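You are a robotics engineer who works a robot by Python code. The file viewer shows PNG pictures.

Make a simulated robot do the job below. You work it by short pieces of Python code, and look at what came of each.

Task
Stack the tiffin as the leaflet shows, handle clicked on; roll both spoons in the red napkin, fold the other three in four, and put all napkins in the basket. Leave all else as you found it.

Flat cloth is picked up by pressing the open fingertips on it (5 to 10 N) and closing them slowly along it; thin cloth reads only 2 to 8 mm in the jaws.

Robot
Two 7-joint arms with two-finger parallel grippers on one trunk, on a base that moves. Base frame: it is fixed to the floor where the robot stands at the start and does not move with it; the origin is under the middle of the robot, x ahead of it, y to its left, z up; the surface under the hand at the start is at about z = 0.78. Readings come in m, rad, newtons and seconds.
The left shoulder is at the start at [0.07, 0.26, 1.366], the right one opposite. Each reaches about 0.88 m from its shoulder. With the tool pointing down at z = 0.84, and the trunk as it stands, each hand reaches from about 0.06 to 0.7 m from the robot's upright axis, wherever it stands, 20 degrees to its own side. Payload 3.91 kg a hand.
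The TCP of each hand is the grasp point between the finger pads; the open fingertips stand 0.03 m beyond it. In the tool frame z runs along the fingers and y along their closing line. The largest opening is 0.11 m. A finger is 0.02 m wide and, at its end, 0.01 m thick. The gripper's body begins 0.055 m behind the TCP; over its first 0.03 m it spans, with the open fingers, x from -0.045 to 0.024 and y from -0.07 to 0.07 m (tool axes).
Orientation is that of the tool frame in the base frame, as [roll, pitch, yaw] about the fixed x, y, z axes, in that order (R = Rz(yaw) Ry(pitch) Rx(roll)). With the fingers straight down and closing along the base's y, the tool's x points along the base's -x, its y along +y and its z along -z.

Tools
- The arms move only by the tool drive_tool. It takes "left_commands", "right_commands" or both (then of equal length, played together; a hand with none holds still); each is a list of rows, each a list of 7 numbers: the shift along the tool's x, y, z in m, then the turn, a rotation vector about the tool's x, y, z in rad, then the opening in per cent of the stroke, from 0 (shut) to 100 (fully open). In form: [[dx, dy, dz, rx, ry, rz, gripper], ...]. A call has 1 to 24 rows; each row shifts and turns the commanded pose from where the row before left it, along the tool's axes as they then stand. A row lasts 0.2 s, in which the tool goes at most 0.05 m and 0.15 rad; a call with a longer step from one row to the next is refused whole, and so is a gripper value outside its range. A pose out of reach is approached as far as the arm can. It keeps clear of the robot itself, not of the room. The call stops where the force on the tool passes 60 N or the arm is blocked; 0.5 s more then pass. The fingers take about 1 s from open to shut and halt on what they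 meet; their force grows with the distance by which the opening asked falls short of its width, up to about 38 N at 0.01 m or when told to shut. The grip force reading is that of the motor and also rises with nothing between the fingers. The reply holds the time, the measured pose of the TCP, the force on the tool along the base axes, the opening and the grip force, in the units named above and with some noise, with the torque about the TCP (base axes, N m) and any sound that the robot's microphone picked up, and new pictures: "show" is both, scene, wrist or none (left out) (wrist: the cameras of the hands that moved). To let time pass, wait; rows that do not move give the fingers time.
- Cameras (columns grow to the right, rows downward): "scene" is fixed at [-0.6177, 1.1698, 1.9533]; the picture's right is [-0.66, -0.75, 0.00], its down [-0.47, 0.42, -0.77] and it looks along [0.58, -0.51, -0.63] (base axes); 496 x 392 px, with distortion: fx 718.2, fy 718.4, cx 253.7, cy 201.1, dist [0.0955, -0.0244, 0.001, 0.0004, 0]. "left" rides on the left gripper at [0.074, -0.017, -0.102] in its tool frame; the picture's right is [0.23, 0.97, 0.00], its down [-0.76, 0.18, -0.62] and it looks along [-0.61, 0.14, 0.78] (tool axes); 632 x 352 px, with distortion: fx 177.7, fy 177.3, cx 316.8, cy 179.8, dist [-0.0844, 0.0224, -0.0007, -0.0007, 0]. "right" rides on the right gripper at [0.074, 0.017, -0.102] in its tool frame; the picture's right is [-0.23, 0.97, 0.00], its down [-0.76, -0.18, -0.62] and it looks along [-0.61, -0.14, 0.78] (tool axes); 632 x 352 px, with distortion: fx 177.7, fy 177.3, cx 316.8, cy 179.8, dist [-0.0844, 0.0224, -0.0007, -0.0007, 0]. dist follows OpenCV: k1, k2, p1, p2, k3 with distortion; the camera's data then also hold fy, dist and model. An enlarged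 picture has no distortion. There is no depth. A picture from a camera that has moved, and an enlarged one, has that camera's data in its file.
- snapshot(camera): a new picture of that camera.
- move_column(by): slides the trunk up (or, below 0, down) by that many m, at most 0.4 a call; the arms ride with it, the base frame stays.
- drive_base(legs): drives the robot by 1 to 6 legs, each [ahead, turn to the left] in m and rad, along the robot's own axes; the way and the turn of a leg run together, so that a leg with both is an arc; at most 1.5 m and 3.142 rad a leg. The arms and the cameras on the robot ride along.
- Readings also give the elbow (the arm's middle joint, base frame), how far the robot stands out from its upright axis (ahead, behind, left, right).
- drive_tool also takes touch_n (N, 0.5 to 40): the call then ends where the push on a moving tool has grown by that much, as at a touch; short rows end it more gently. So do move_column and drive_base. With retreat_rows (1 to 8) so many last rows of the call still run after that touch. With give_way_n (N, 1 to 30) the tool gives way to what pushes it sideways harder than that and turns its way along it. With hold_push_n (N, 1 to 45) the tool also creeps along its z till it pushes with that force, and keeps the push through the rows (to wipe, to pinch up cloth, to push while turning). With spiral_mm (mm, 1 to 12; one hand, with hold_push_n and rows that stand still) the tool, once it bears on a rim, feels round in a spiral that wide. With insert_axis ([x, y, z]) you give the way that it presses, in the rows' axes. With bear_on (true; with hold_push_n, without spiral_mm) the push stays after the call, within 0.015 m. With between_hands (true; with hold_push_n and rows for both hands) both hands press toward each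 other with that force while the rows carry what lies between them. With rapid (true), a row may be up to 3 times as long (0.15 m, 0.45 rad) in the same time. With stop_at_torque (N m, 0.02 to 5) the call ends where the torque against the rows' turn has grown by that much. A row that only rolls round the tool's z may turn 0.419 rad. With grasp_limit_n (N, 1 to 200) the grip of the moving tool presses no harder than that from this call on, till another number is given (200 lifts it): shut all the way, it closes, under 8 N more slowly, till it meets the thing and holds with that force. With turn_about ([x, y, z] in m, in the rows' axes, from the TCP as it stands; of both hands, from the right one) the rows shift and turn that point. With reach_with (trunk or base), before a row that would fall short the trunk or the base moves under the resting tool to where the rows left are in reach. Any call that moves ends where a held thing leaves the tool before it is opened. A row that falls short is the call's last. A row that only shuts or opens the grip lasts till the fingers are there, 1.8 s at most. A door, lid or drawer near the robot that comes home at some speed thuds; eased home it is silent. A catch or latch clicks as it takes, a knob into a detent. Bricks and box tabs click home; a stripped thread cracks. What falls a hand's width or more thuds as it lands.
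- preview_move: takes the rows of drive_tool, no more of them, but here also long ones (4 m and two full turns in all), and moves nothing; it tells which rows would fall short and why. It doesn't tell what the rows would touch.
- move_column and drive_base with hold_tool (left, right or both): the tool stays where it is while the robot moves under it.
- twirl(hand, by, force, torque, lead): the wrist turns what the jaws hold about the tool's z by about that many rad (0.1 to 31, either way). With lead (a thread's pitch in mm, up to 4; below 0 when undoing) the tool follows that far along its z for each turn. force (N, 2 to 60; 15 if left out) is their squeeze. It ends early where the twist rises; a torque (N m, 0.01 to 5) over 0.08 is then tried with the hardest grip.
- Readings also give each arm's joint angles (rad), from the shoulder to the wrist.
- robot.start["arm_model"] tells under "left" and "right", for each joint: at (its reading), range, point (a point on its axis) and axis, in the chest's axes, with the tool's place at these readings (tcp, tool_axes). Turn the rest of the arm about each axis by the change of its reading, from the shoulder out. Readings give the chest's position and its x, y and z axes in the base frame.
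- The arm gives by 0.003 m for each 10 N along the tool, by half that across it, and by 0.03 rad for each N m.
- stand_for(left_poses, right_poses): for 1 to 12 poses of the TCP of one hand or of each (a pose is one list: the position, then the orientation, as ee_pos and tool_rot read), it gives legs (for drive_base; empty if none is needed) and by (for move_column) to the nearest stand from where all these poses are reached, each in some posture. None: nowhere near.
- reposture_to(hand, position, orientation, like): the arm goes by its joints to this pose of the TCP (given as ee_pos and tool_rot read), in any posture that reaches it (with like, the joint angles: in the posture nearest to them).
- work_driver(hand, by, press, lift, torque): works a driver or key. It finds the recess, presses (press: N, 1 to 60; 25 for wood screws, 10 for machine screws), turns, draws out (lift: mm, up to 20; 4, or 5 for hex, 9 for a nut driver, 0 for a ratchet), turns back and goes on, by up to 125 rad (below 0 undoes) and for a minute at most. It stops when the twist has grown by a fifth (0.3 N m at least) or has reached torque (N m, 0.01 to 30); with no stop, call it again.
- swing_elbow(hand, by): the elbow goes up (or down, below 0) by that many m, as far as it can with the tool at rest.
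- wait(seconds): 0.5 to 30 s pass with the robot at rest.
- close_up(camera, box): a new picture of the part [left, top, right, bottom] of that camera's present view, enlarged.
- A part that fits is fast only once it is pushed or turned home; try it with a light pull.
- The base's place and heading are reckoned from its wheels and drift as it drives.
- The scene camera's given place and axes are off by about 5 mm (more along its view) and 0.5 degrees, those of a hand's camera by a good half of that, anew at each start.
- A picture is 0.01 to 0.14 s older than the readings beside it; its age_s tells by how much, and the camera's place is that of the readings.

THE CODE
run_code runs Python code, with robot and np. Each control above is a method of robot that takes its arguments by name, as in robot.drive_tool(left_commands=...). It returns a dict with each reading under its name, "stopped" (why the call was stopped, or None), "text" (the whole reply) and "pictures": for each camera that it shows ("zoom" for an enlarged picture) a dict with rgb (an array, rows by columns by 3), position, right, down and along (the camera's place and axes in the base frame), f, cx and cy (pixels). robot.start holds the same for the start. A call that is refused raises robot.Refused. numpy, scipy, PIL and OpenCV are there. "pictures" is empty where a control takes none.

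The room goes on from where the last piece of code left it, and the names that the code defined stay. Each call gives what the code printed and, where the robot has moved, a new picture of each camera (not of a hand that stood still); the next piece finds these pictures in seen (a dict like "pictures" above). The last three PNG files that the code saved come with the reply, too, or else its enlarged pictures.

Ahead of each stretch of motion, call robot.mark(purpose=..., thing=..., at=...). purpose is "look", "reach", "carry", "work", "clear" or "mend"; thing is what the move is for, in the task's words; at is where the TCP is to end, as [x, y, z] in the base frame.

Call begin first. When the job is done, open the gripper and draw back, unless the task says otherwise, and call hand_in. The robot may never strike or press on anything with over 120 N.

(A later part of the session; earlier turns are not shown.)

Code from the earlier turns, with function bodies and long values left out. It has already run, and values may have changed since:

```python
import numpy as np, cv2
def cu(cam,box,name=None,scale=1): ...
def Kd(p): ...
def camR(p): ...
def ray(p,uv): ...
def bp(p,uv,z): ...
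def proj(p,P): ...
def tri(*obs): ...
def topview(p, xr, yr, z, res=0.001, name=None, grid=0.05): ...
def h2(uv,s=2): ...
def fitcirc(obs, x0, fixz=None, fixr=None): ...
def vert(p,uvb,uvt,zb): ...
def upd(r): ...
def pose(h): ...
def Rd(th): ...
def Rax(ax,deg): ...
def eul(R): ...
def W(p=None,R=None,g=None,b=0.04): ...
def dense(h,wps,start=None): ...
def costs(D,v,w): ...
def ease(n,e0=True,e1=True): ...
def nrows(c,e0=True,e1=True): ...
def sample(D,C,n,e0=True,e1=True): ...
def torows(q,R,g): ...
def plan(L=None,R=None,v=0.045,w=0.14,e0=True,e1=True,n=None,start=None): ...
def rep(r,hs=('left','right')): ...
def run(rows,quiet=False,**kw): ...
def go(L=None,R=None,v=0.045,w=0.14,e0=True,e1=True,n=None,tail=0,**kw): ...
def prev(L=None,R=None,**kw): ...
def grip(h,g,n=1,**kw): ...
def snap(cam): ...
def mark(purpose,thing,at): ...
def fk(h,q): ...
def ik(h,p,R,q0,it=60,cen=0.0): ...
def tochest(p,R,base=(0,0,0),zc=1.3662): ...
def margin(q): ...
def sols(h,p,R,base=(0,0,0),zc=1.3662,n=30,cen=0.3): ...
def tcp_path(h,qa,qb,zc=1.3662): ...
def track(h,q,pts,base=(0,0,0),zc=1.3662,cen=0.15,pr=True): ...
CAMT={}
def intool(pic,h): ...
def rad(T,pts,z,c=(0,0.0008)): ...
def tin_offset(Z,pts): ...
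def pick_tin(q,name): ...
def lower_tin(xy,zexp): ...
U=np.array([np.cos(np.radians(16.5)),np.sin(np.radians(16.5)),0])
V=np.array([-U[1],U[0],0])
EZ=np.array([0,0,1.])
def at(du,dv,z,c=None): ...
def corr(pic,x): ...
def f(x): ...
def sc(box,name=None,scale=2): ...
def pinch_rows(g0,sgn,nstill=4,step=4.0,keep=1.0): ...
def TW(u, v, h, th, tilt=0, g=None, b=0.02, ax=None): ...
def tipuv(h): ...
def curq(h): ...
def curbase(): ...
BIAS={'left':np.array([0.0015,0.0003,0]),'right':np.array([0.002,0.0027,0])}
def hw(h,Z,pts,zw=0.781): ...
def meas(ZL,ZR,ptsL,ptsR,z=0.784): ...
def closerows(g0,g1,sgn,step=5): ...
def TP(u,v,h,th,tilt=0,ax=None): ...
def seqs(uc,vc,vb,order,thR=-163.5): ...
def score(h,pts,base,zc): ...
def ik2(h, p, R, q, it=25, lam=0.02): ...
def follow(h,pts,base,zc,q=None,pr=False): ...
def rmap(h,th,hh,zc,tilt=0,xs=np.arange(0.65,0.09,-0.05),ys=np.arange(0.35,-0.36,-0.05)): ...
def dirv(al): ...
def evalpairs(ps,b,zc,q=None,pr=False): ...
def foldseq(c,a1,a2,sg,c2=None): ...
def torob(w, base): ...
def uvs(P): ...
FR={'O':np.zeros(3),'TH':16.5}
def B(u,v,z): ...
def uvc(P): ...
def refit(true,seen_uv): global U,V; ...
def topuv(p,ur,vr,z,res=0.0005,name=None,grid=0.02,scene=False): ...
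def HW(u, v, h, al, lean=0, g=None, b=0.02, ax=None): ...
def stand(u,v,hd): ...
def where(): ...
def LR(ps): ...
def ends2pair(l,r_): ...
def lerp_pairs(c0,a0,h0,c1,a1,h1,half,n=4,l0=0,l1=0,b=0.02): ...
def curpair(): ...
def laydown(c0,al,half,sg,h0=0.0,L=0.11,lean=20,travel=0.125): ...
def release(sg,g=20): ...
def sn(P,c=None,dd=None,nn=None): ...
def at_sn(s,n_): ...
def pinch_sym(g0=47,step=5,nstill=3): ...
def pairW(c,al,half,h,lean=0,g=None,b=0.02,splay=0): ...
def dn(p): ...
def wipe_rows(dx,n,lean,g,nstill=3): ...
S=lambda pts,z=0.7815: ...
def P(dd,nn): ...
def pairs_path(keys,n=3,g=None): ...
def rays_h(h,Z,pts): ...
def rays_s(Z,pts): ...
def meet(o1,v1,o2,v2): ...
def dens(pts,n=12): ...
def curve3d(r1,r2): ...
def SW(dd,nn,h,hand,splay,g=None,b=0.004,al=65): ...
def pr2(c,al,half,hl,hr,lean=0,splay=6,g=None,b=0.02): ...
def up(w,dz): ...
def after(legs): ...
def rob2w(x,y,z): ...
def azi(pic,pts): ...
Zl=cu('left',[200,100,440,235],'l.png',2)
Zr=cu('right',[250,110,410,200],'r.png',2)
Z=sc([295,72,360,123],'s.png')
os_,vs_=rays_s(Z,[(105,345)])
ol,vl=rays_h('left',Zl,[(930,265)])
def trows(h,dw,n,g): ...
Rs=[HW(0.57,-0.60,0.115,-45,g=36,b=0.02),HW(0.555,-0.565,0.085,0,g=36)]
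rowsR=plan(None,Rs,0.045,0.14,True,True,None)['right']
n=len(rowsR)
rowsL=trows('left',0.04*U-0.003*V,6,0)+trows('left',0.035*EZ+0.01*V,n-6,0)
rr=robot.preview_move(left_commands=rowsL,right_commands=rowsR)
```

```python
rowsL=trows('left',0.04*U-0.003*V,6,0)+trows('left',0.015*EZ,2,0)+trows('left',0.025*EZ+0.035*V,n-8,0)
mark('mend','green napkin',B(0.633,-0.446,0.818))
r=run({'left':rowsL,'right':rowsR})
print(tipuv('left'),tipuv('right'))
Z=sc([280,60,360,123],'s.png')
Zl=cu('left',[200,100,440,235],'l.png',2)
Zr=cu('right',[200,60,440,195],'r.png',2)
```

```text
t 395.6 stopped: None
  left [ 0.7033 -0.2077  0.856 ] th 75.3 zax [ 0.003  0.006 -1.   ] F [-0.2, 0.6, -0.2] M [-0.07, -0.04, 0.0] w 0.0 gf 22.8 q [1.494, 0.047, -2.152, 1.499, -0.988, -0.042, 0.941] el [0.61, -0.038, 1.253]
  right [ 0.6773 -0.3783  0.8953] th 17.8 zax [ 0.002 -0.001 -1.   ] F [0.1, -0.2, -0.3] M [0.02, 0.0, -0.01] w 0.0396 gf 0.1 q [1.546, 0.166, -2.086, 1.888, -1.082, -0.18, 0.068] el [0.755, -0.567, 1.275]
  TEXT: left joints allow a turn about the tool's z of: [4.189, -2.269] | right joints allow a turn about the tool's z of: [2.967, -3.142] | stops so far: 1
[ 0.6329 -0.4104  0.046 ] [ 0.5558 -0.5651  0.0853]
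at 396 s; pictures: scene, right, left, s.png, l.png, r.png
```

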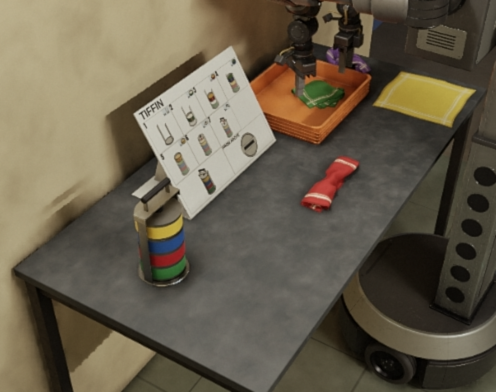

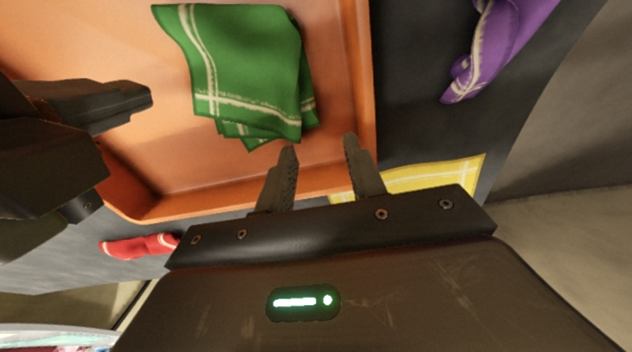

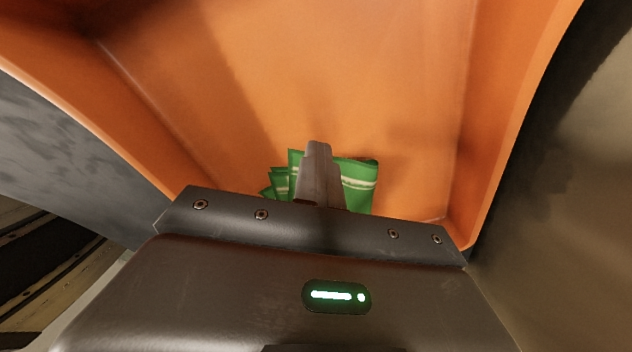

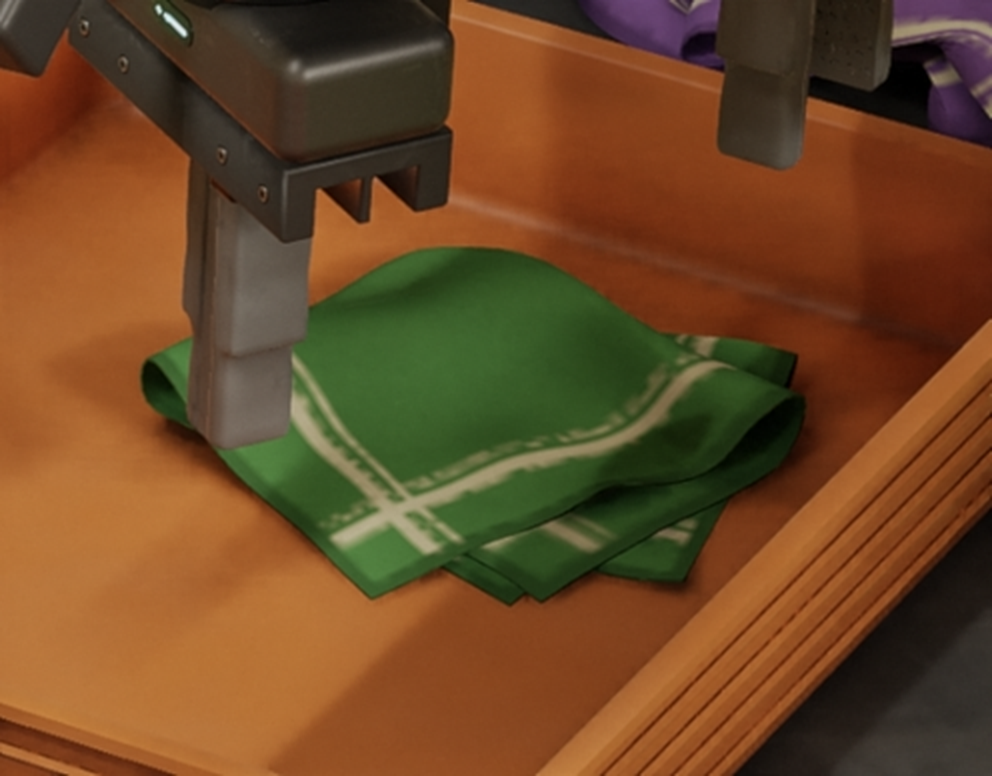

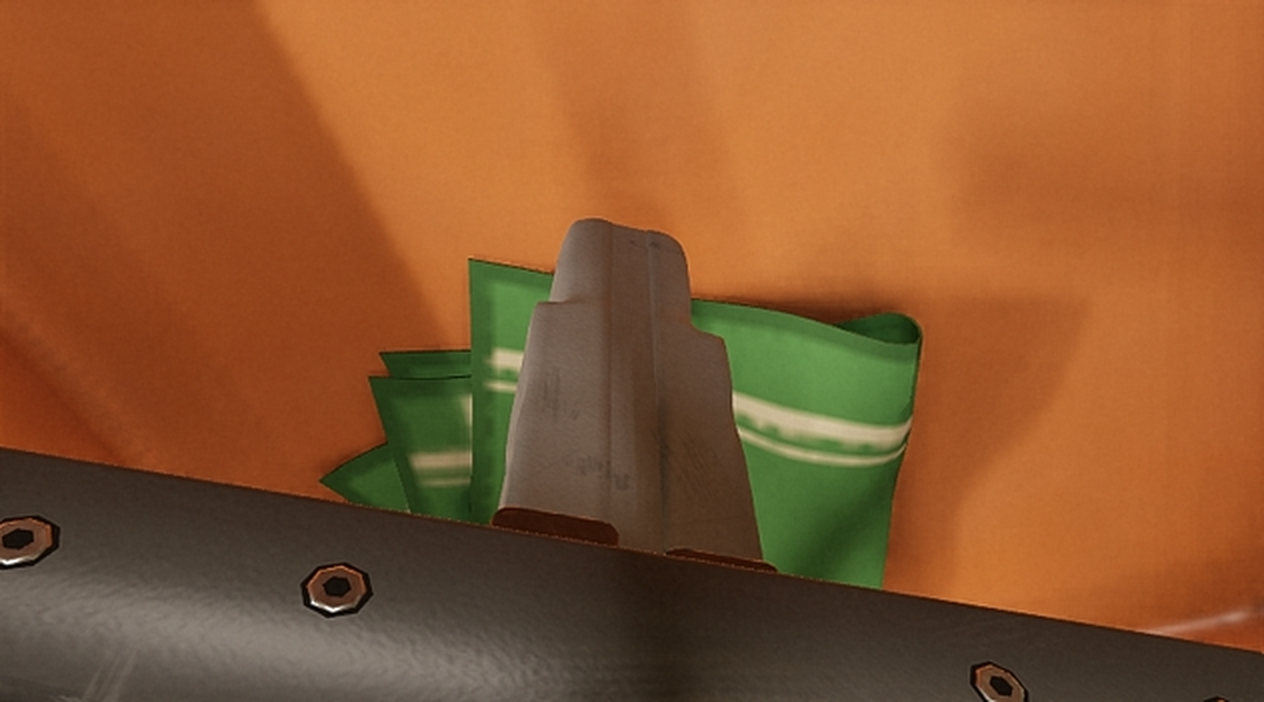

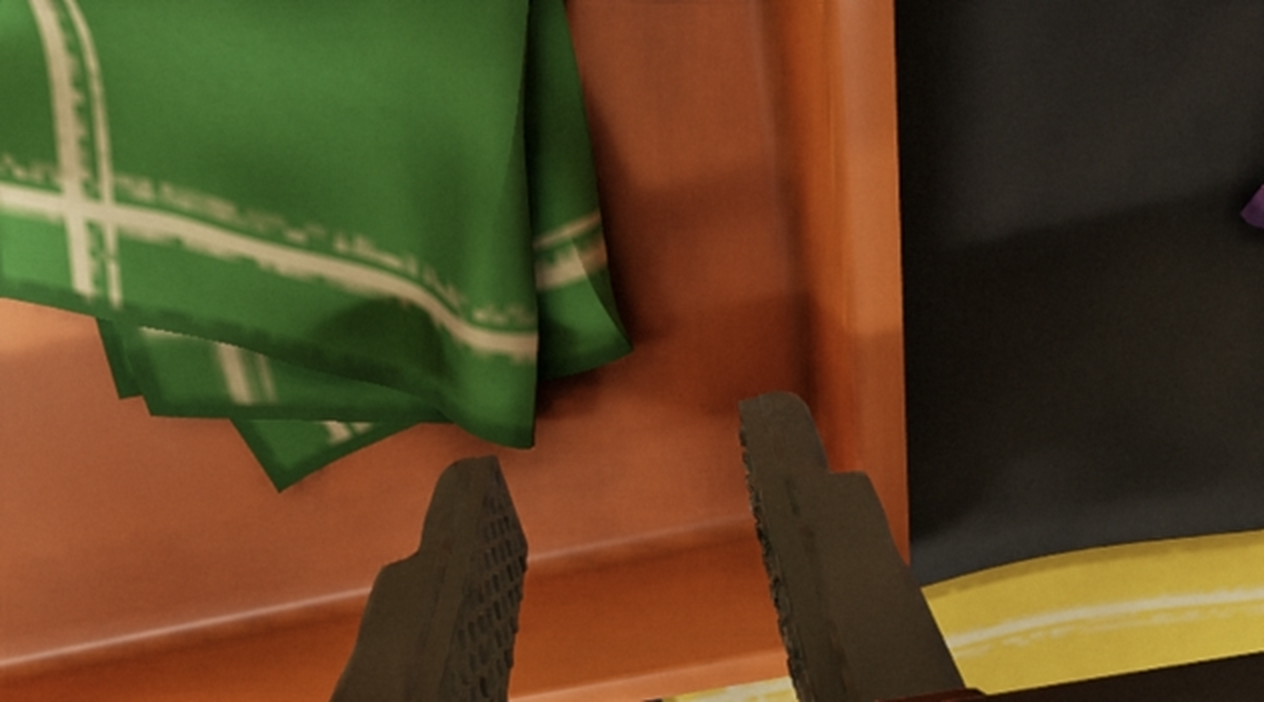

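```python
Zr2=cu('right',[130,0,380,165],'r.png',2)
def hwpic(h,Zz):
    p,R=pose(h); T=intool(Zz,h); q=dict(Zz); q['position']=p+R@(CAMT[h][0]-BIAS[h])
    for k in ('right','down','along'): q[k]=R@np.array(T[k])
    return q
topuv(hwpic('right',Zr2),(0.49,0.73),(-0.62,-0.38),0.79,0.00025,'t.png',0.02)
os_,vs_=rays_s(Z,[(373,599),(512,604),(542,602),(684,583),(804,398),(797,354)])
orr,vr=rays_h('right',Zr,[(120,398),(120,398),(151,415),(281,491),(533,446),(632,350)])
for nm_,a,b in list(zip(['top','bottom','2nd','3rd','A','B'],vs_,vr))[1:]:
    X,e=meet(os_,a,orr,b); print(nm_,X.round(4),round(e,4))
print(uvs(bp(Z,h2([(373,599)]),0.785)))
```

```text
bottom [ 0.5653 -0.4332  0.7849] -0.002
2nd [ 0.5594 -0.4383  0.7847] -0.0017
3rd [ 0.5318 -0.4622  0.7868] -0.0015
A [ 0.5362 -0.5371  0.8016] -0.001
B [ 0.552  -0.5659  0.7955] -0.0012
[[ 0.5949 -0.4168  0.785 ]]
at 396 s; pictures: r.png, t.png
```

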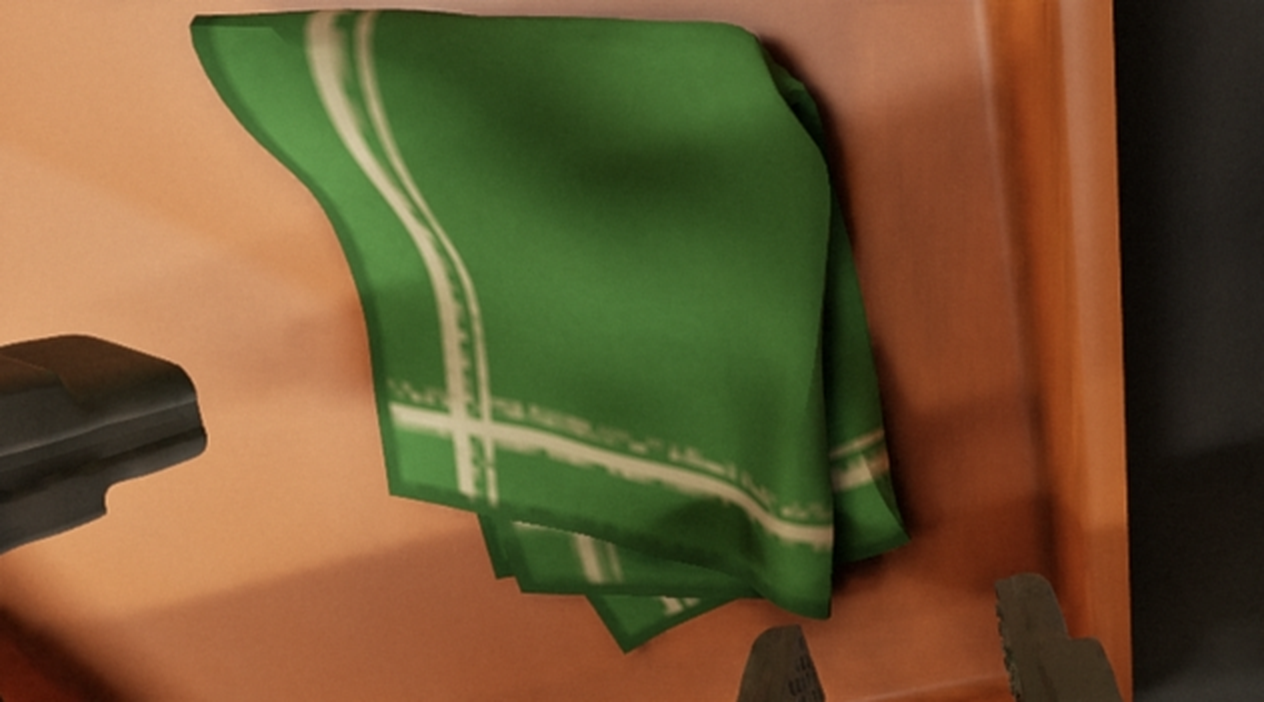

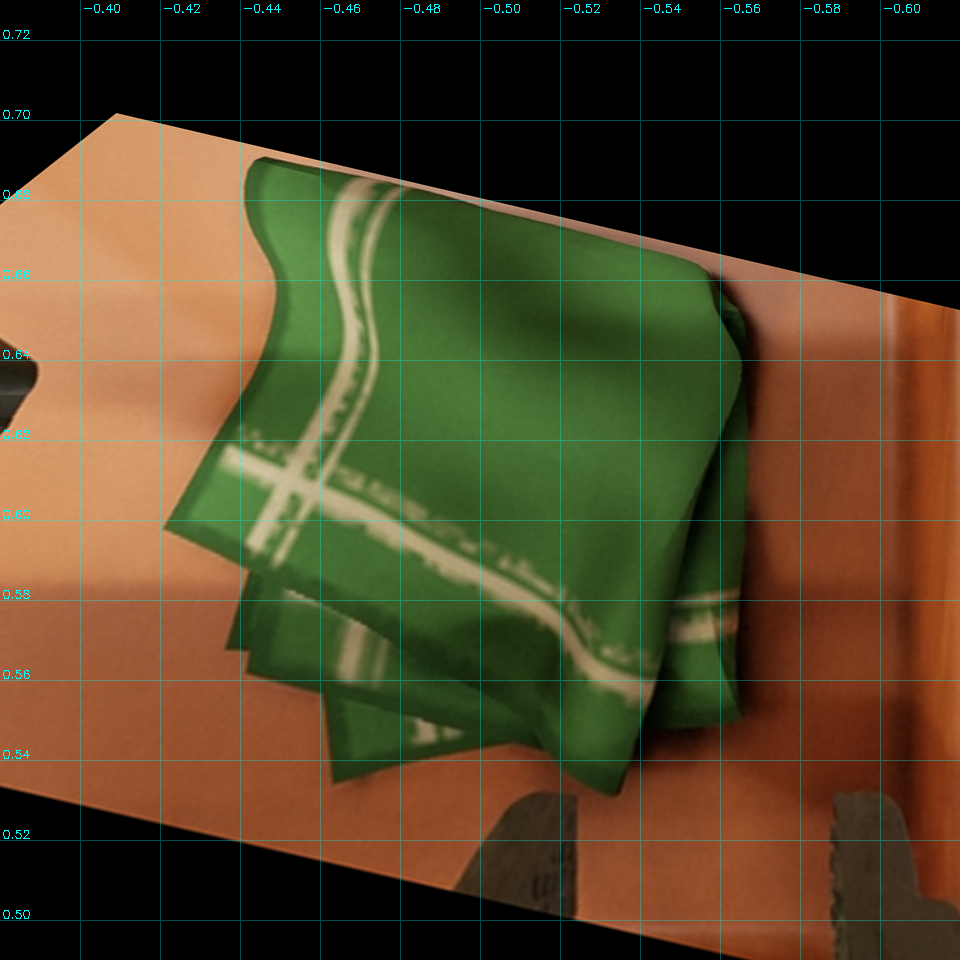

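```python
ax_=dirv(-20); cl_=dirv(70)
pA=np.array([0.5365,-0.5445])+0.0175*cl_
print(pA)
Rs=[HW(pA[0],pA[1],0.05,-20,g=32,b=0.012),HW(pA[0],pA[1],0.011,-20,g=32)]
rr=prev(R=Rs,v=0.025)
p_,R_=pose('right'); print(uvc(R_[:,1]+FR['O']))
mark('mend','green napkin',Rs[-1]['p'])
r=go(R=Rs,v=0.025)
print(tipuv('right'))
Z=sc([290,65,365,123],'s.png')
Zr=cu('right',[180,60,420,195],'r.png',2)
```

```text
[ 0.5425 -0.5281]
6 rows; every row is in reach
[[-0.0001 -1.      0.0016]]
t 397.5 stopped: None
  right [ 0.6532 -0.3468  0.8215] th -2.4 zax [-0.002 -0.006 -1.   ] F [0.0, -0.1, -0.3] M [0.01, 0.0, -0.01] w 0.0364 gf 0.1 q [1.356, 0.065, -2.091, 1.691, -1.066, -0.271, 0.351] el [0.735, -0.532, 1.204]
  TEXT: right joints allow a turn about the tool's z of: [2.793, -3.491] | stops so far: 1
[ 0.5423 -0.5278  0.0115]
at 398 s; pictures: scene, right, s.png, r.png
```

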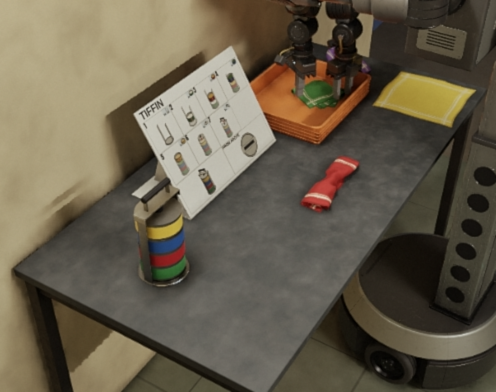

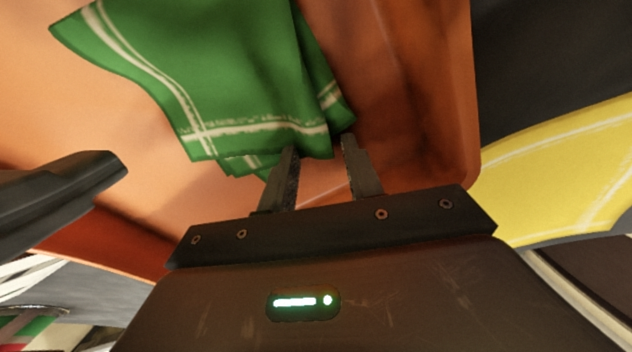

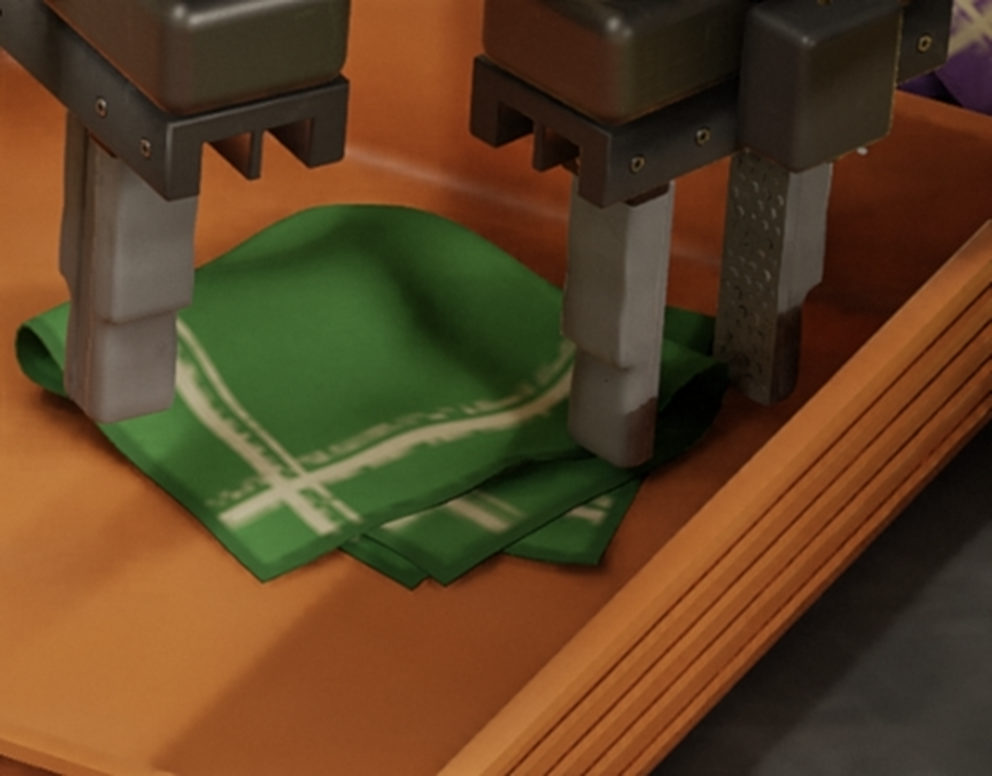

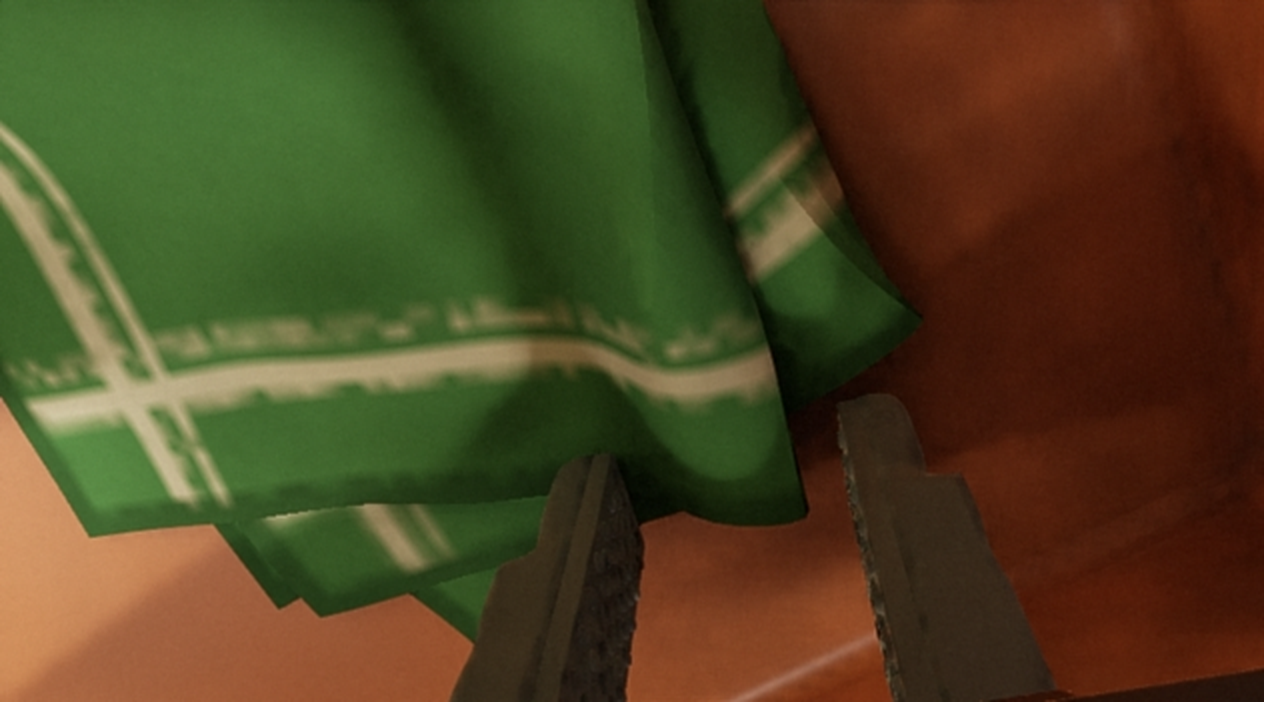

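```python
r=run({'right':pinch_rows(32,+1,0,step=6.5,keep=0.85)},quiet=True)
print(r['right_gripper_width'],tipuv('right'))
Z=sc([290,65,365,123],'s.png')
Zr=cu('right',[160,60,400,195],'r.png',2)
```

```text
0.0022 [ 0.5375 -0.5407  0.012 ]
at 399 s; pictures: scene, right, s.png, r.png
```

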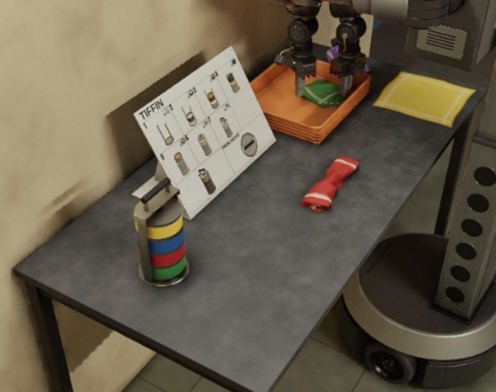

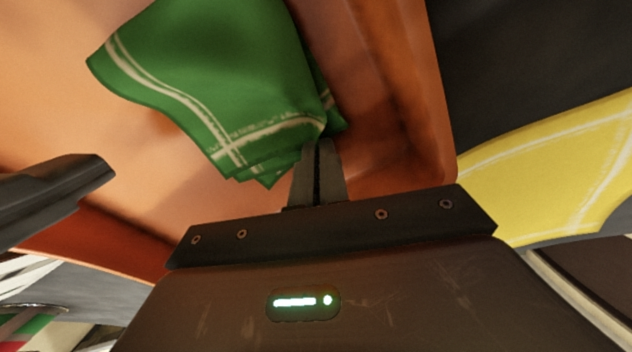

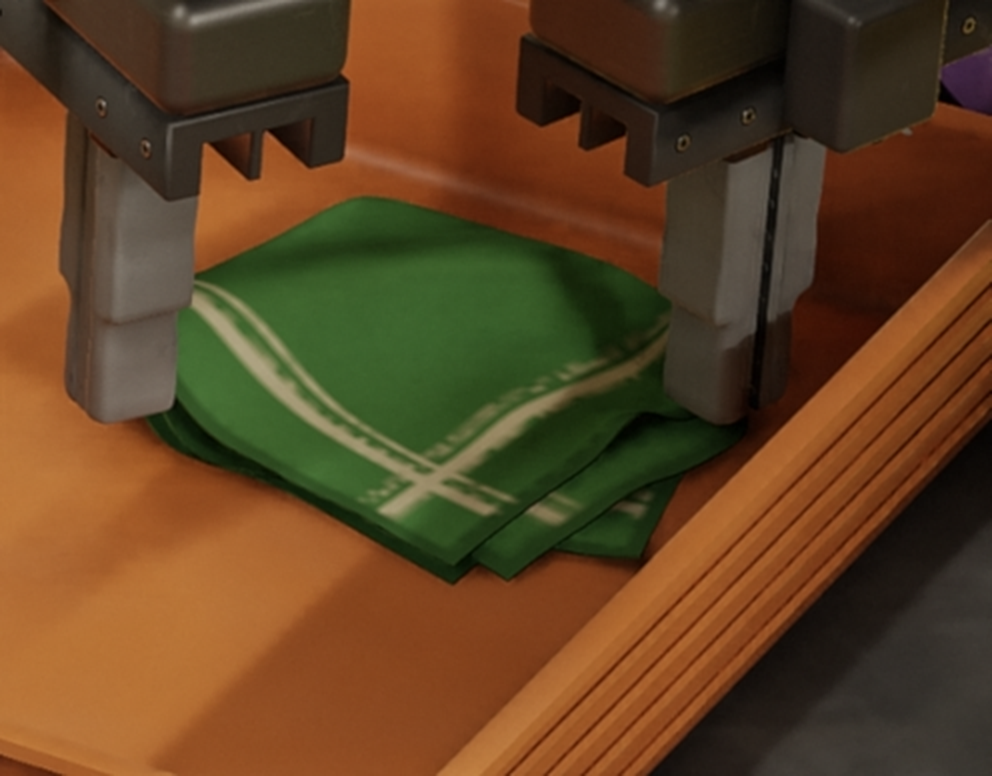

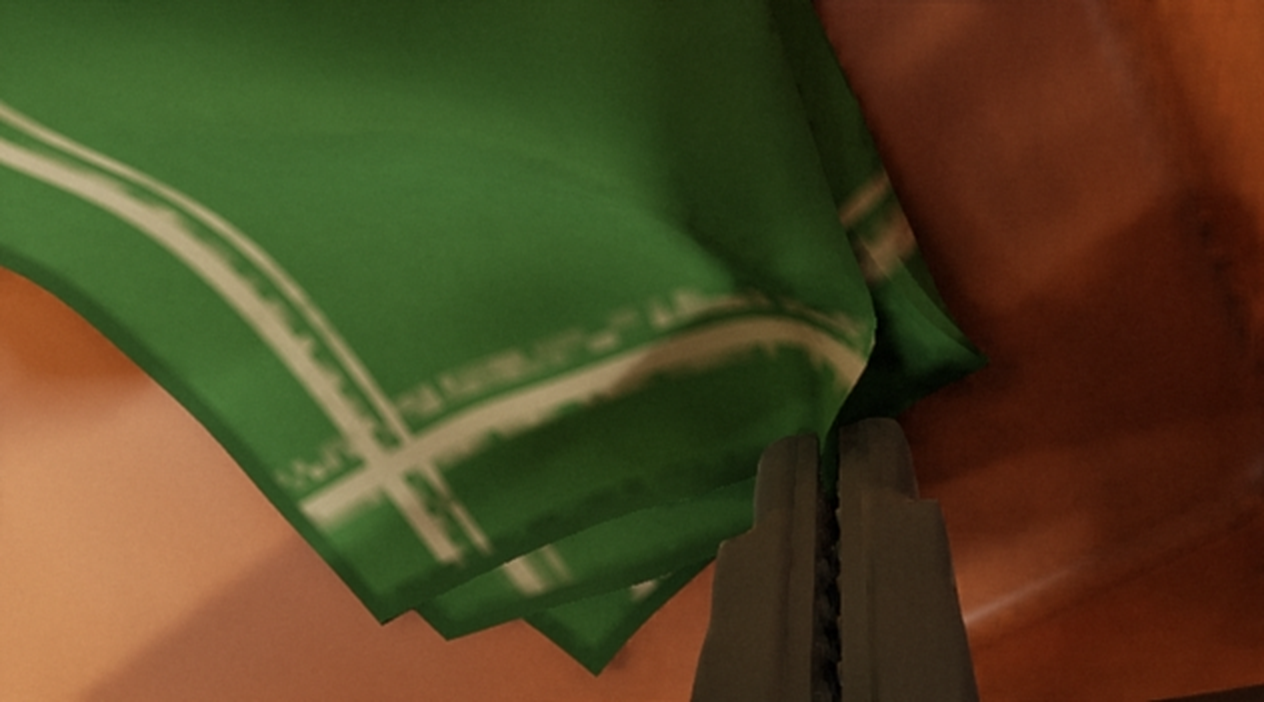

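```python
print(hw('right',Zr,[(385,623),(449,639),(597,675)],0.787).round(4).tolist(),hw('right',Zr,[(985,362)],0.795).round(4).tolist())
print(uvs(bp(Z,h2([(455,567),(455,584),(508,580),(641,558)]),0.786)).round(4).tolist())
Zr2=cu('right',[70,0,380,200],'r.png',2)
topuv(hwpic('right',Zr2),(0.48,0.72),(-0.62,-0.38),0.79,0.00025,'t.png',0.02);
```

```text
[[0.5597, -0.4433, 0.787], [0.5496, -0.451, 0.787], [0.5254, -0.4697, 0.787]] [[0.5449, -0.5709, 0.795]]
[[0.5597, -0.445, 0.786], [0.5562, -0.4383, 0.786], [0.5466, -0.4465, 0.786], [0.5247, -0.4719, 0.786]]
at 399 s; pictures: r.png, t.png
```

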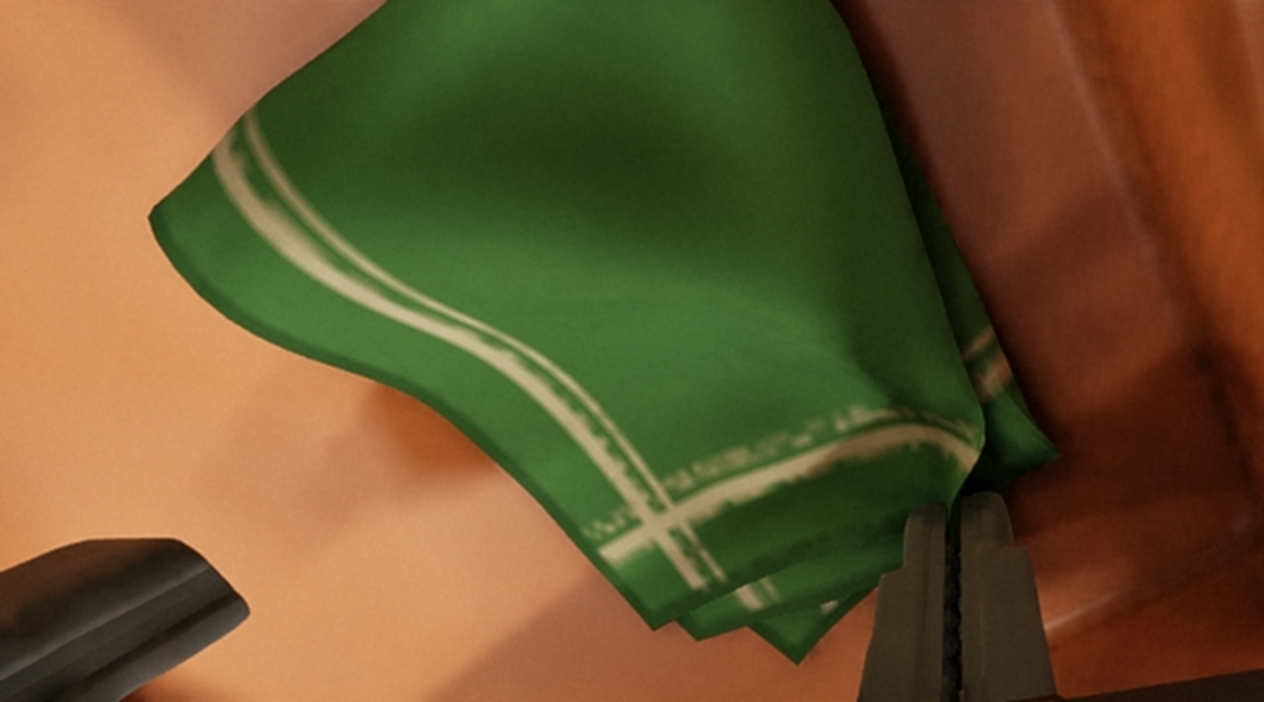

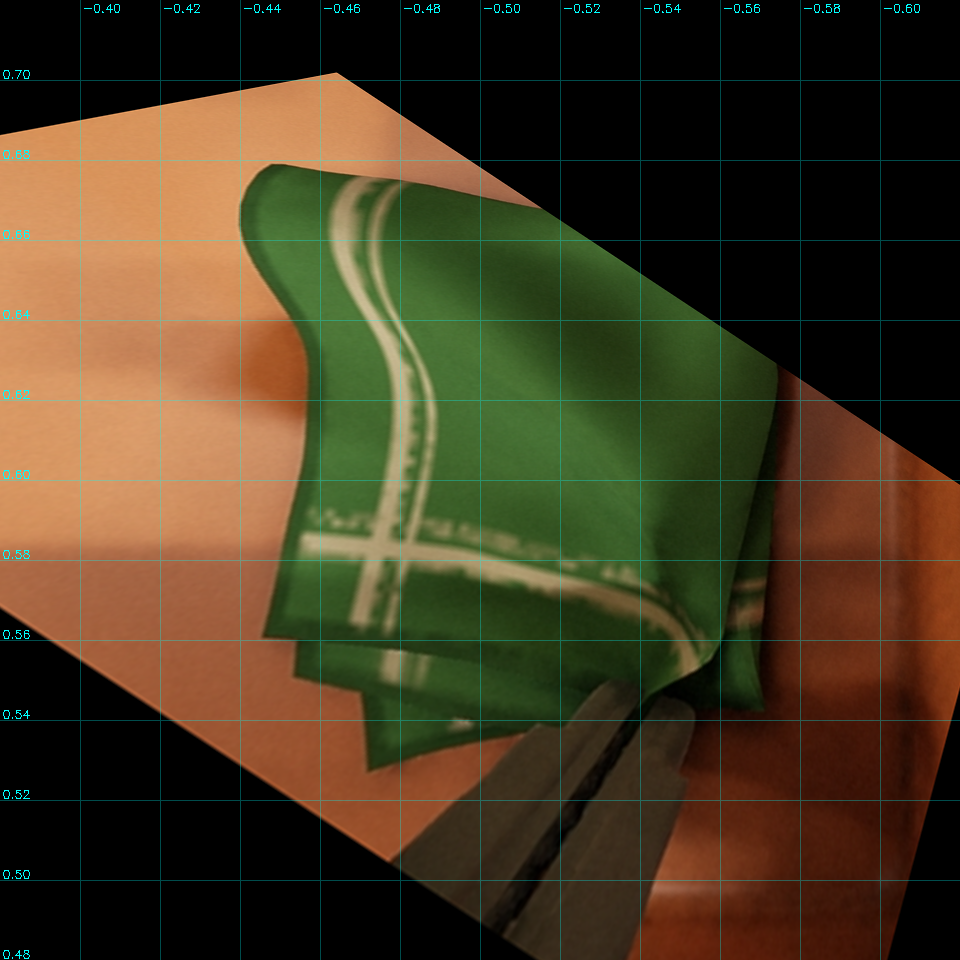

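```python
rowsR=[[0,0.004,-0.001,0,0,0,0],[0,0.004,-0.001,0,0,0,8],[0,0.005,-0.002,0,0,0,16],[0,0.005,-0.003,0,0,0,20],[0,0.005,-0.006,0,0,0,20],[0,0.002,-0.012,0,0,0,20],[0,-0.004,-0.012,0,0,0,20]]
r=run({'right':rowsR},quiet=True)
print(tipuv('right'))
Z=sc([285,65,360,123],'s.png')
Zr2=cu('right',[90,0,380,200],'r.png',2)
topuv(hwpic('right',Zr2),(0.48,0.72),(-0.62,-0.38),0.79,0.00025,'t.png',0.02);
```

```text
[ 0.5303 -0.5602  0.0487]
at 401 s; pictures: scene, right, s.png, r.png, t.png
```

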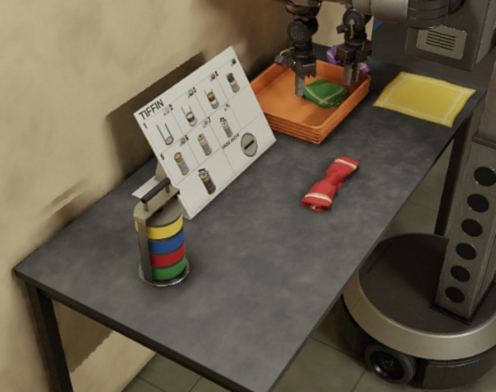

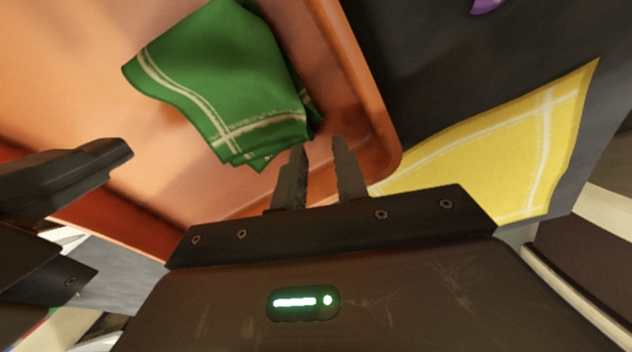

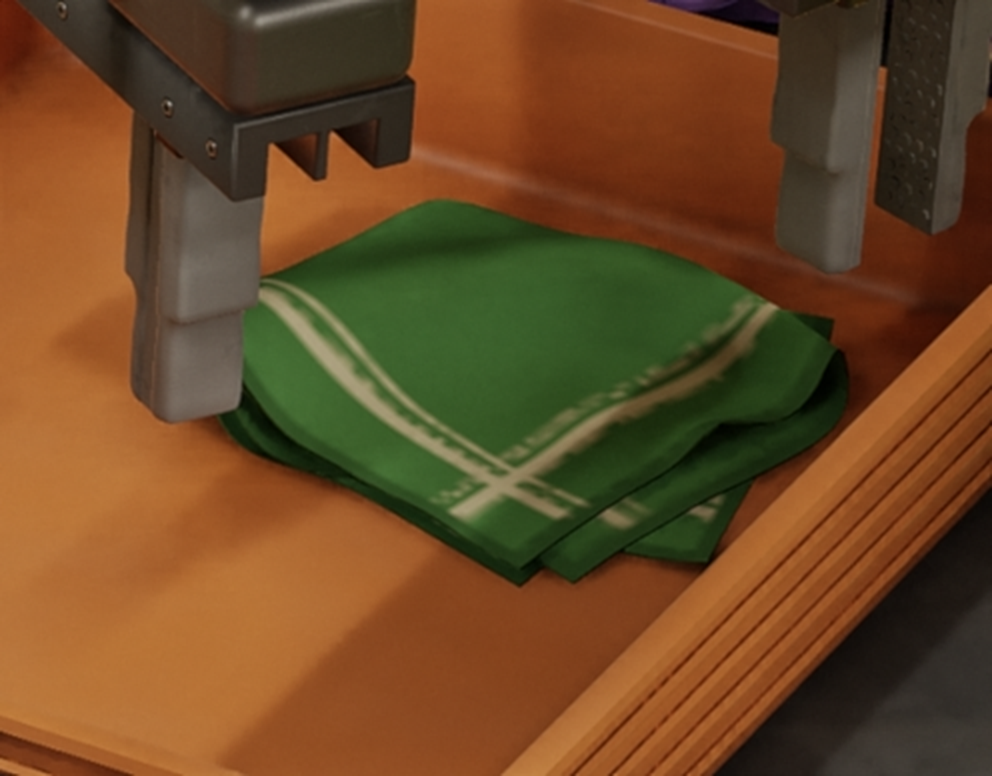

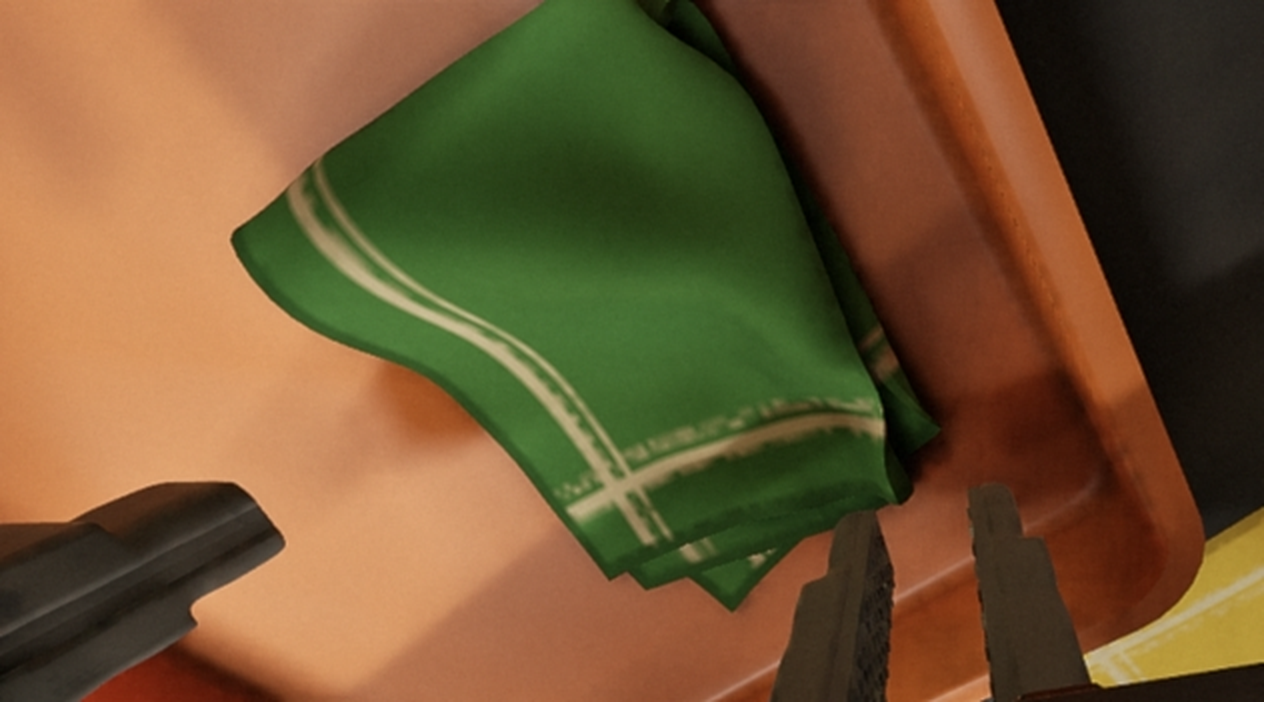

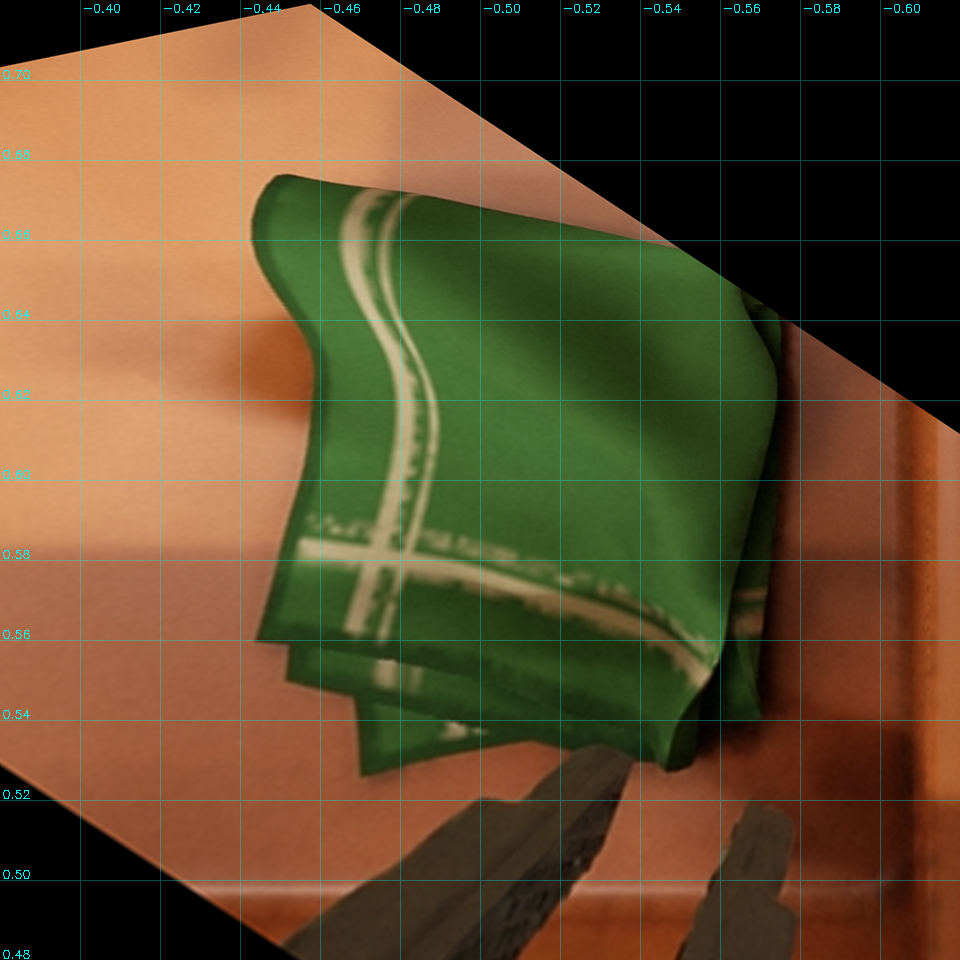

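```python
Rs=[HW(0.524,-0.50,0.04,-10,g=0,b=0.012),HW(0.526,-0.476,0.025,0,g=0,b=0.006),HW(0.526,-0.476,0.0075,0,g=0)]
Ls=[HW(0.61,-0.37,0.085,70,g=0,b=0.02),HW(0.55,-0.33,0.11,90,g=0)]
rr=prev(L=Ls,R=Rs,v=0.025)
if 'fall short' not in rr['text']:
    mark('mend','green napkin',Rs[-1]['p'])
    r=go(L=Ls,R=Rs,v=0.025)
    print(tipuv('right'))
    Z=sc([285,65,360,123],'s.png')
    Zr=cu('right',[200,70,440,205],'r.png',2)
    Zl=cu('left',[240,100,480,235],'l.png',2)
```

```text
8 rows; every row is in reach
t 403.1 stopped: None
  left [ 0.6001 -0.1565  0.9201] th 107.9 zax [-0.002 -0.    -1.   ] F [-0.2, 0.3, -0.2] M [-0.03, -0.04, -0.01] w 0.0 gf 22.6 q [1.58, 0.307, -2.056, 2.054, -1.131, -0.209, 1.745] el [0.577, 0.053, 1.289]
  right [ 0.6214 -0.3028  0.8168] th 18.1 zax [-0.004 -0.005 -1.   ] F [0.2, -0.3, -0.2] M [0.03, 0.01, -0.01] w 0.0 gf 27.5 q [1.358, -0.089, -2.136, 1.625, -1.038, -0.234, 0.089] el [0.716, -0.479, 1.205]
  TEXT: left joints allow a turn about the tool's z of: [4.712, -1.222] | right joints allow a turn about the tool's z of: [2.967, -3.316] | stops so far: 1
[ 0.5255 -0.4762  0.0068]
at 403 s; pictures: scene, right, left, s.png, r.png, l.png
```

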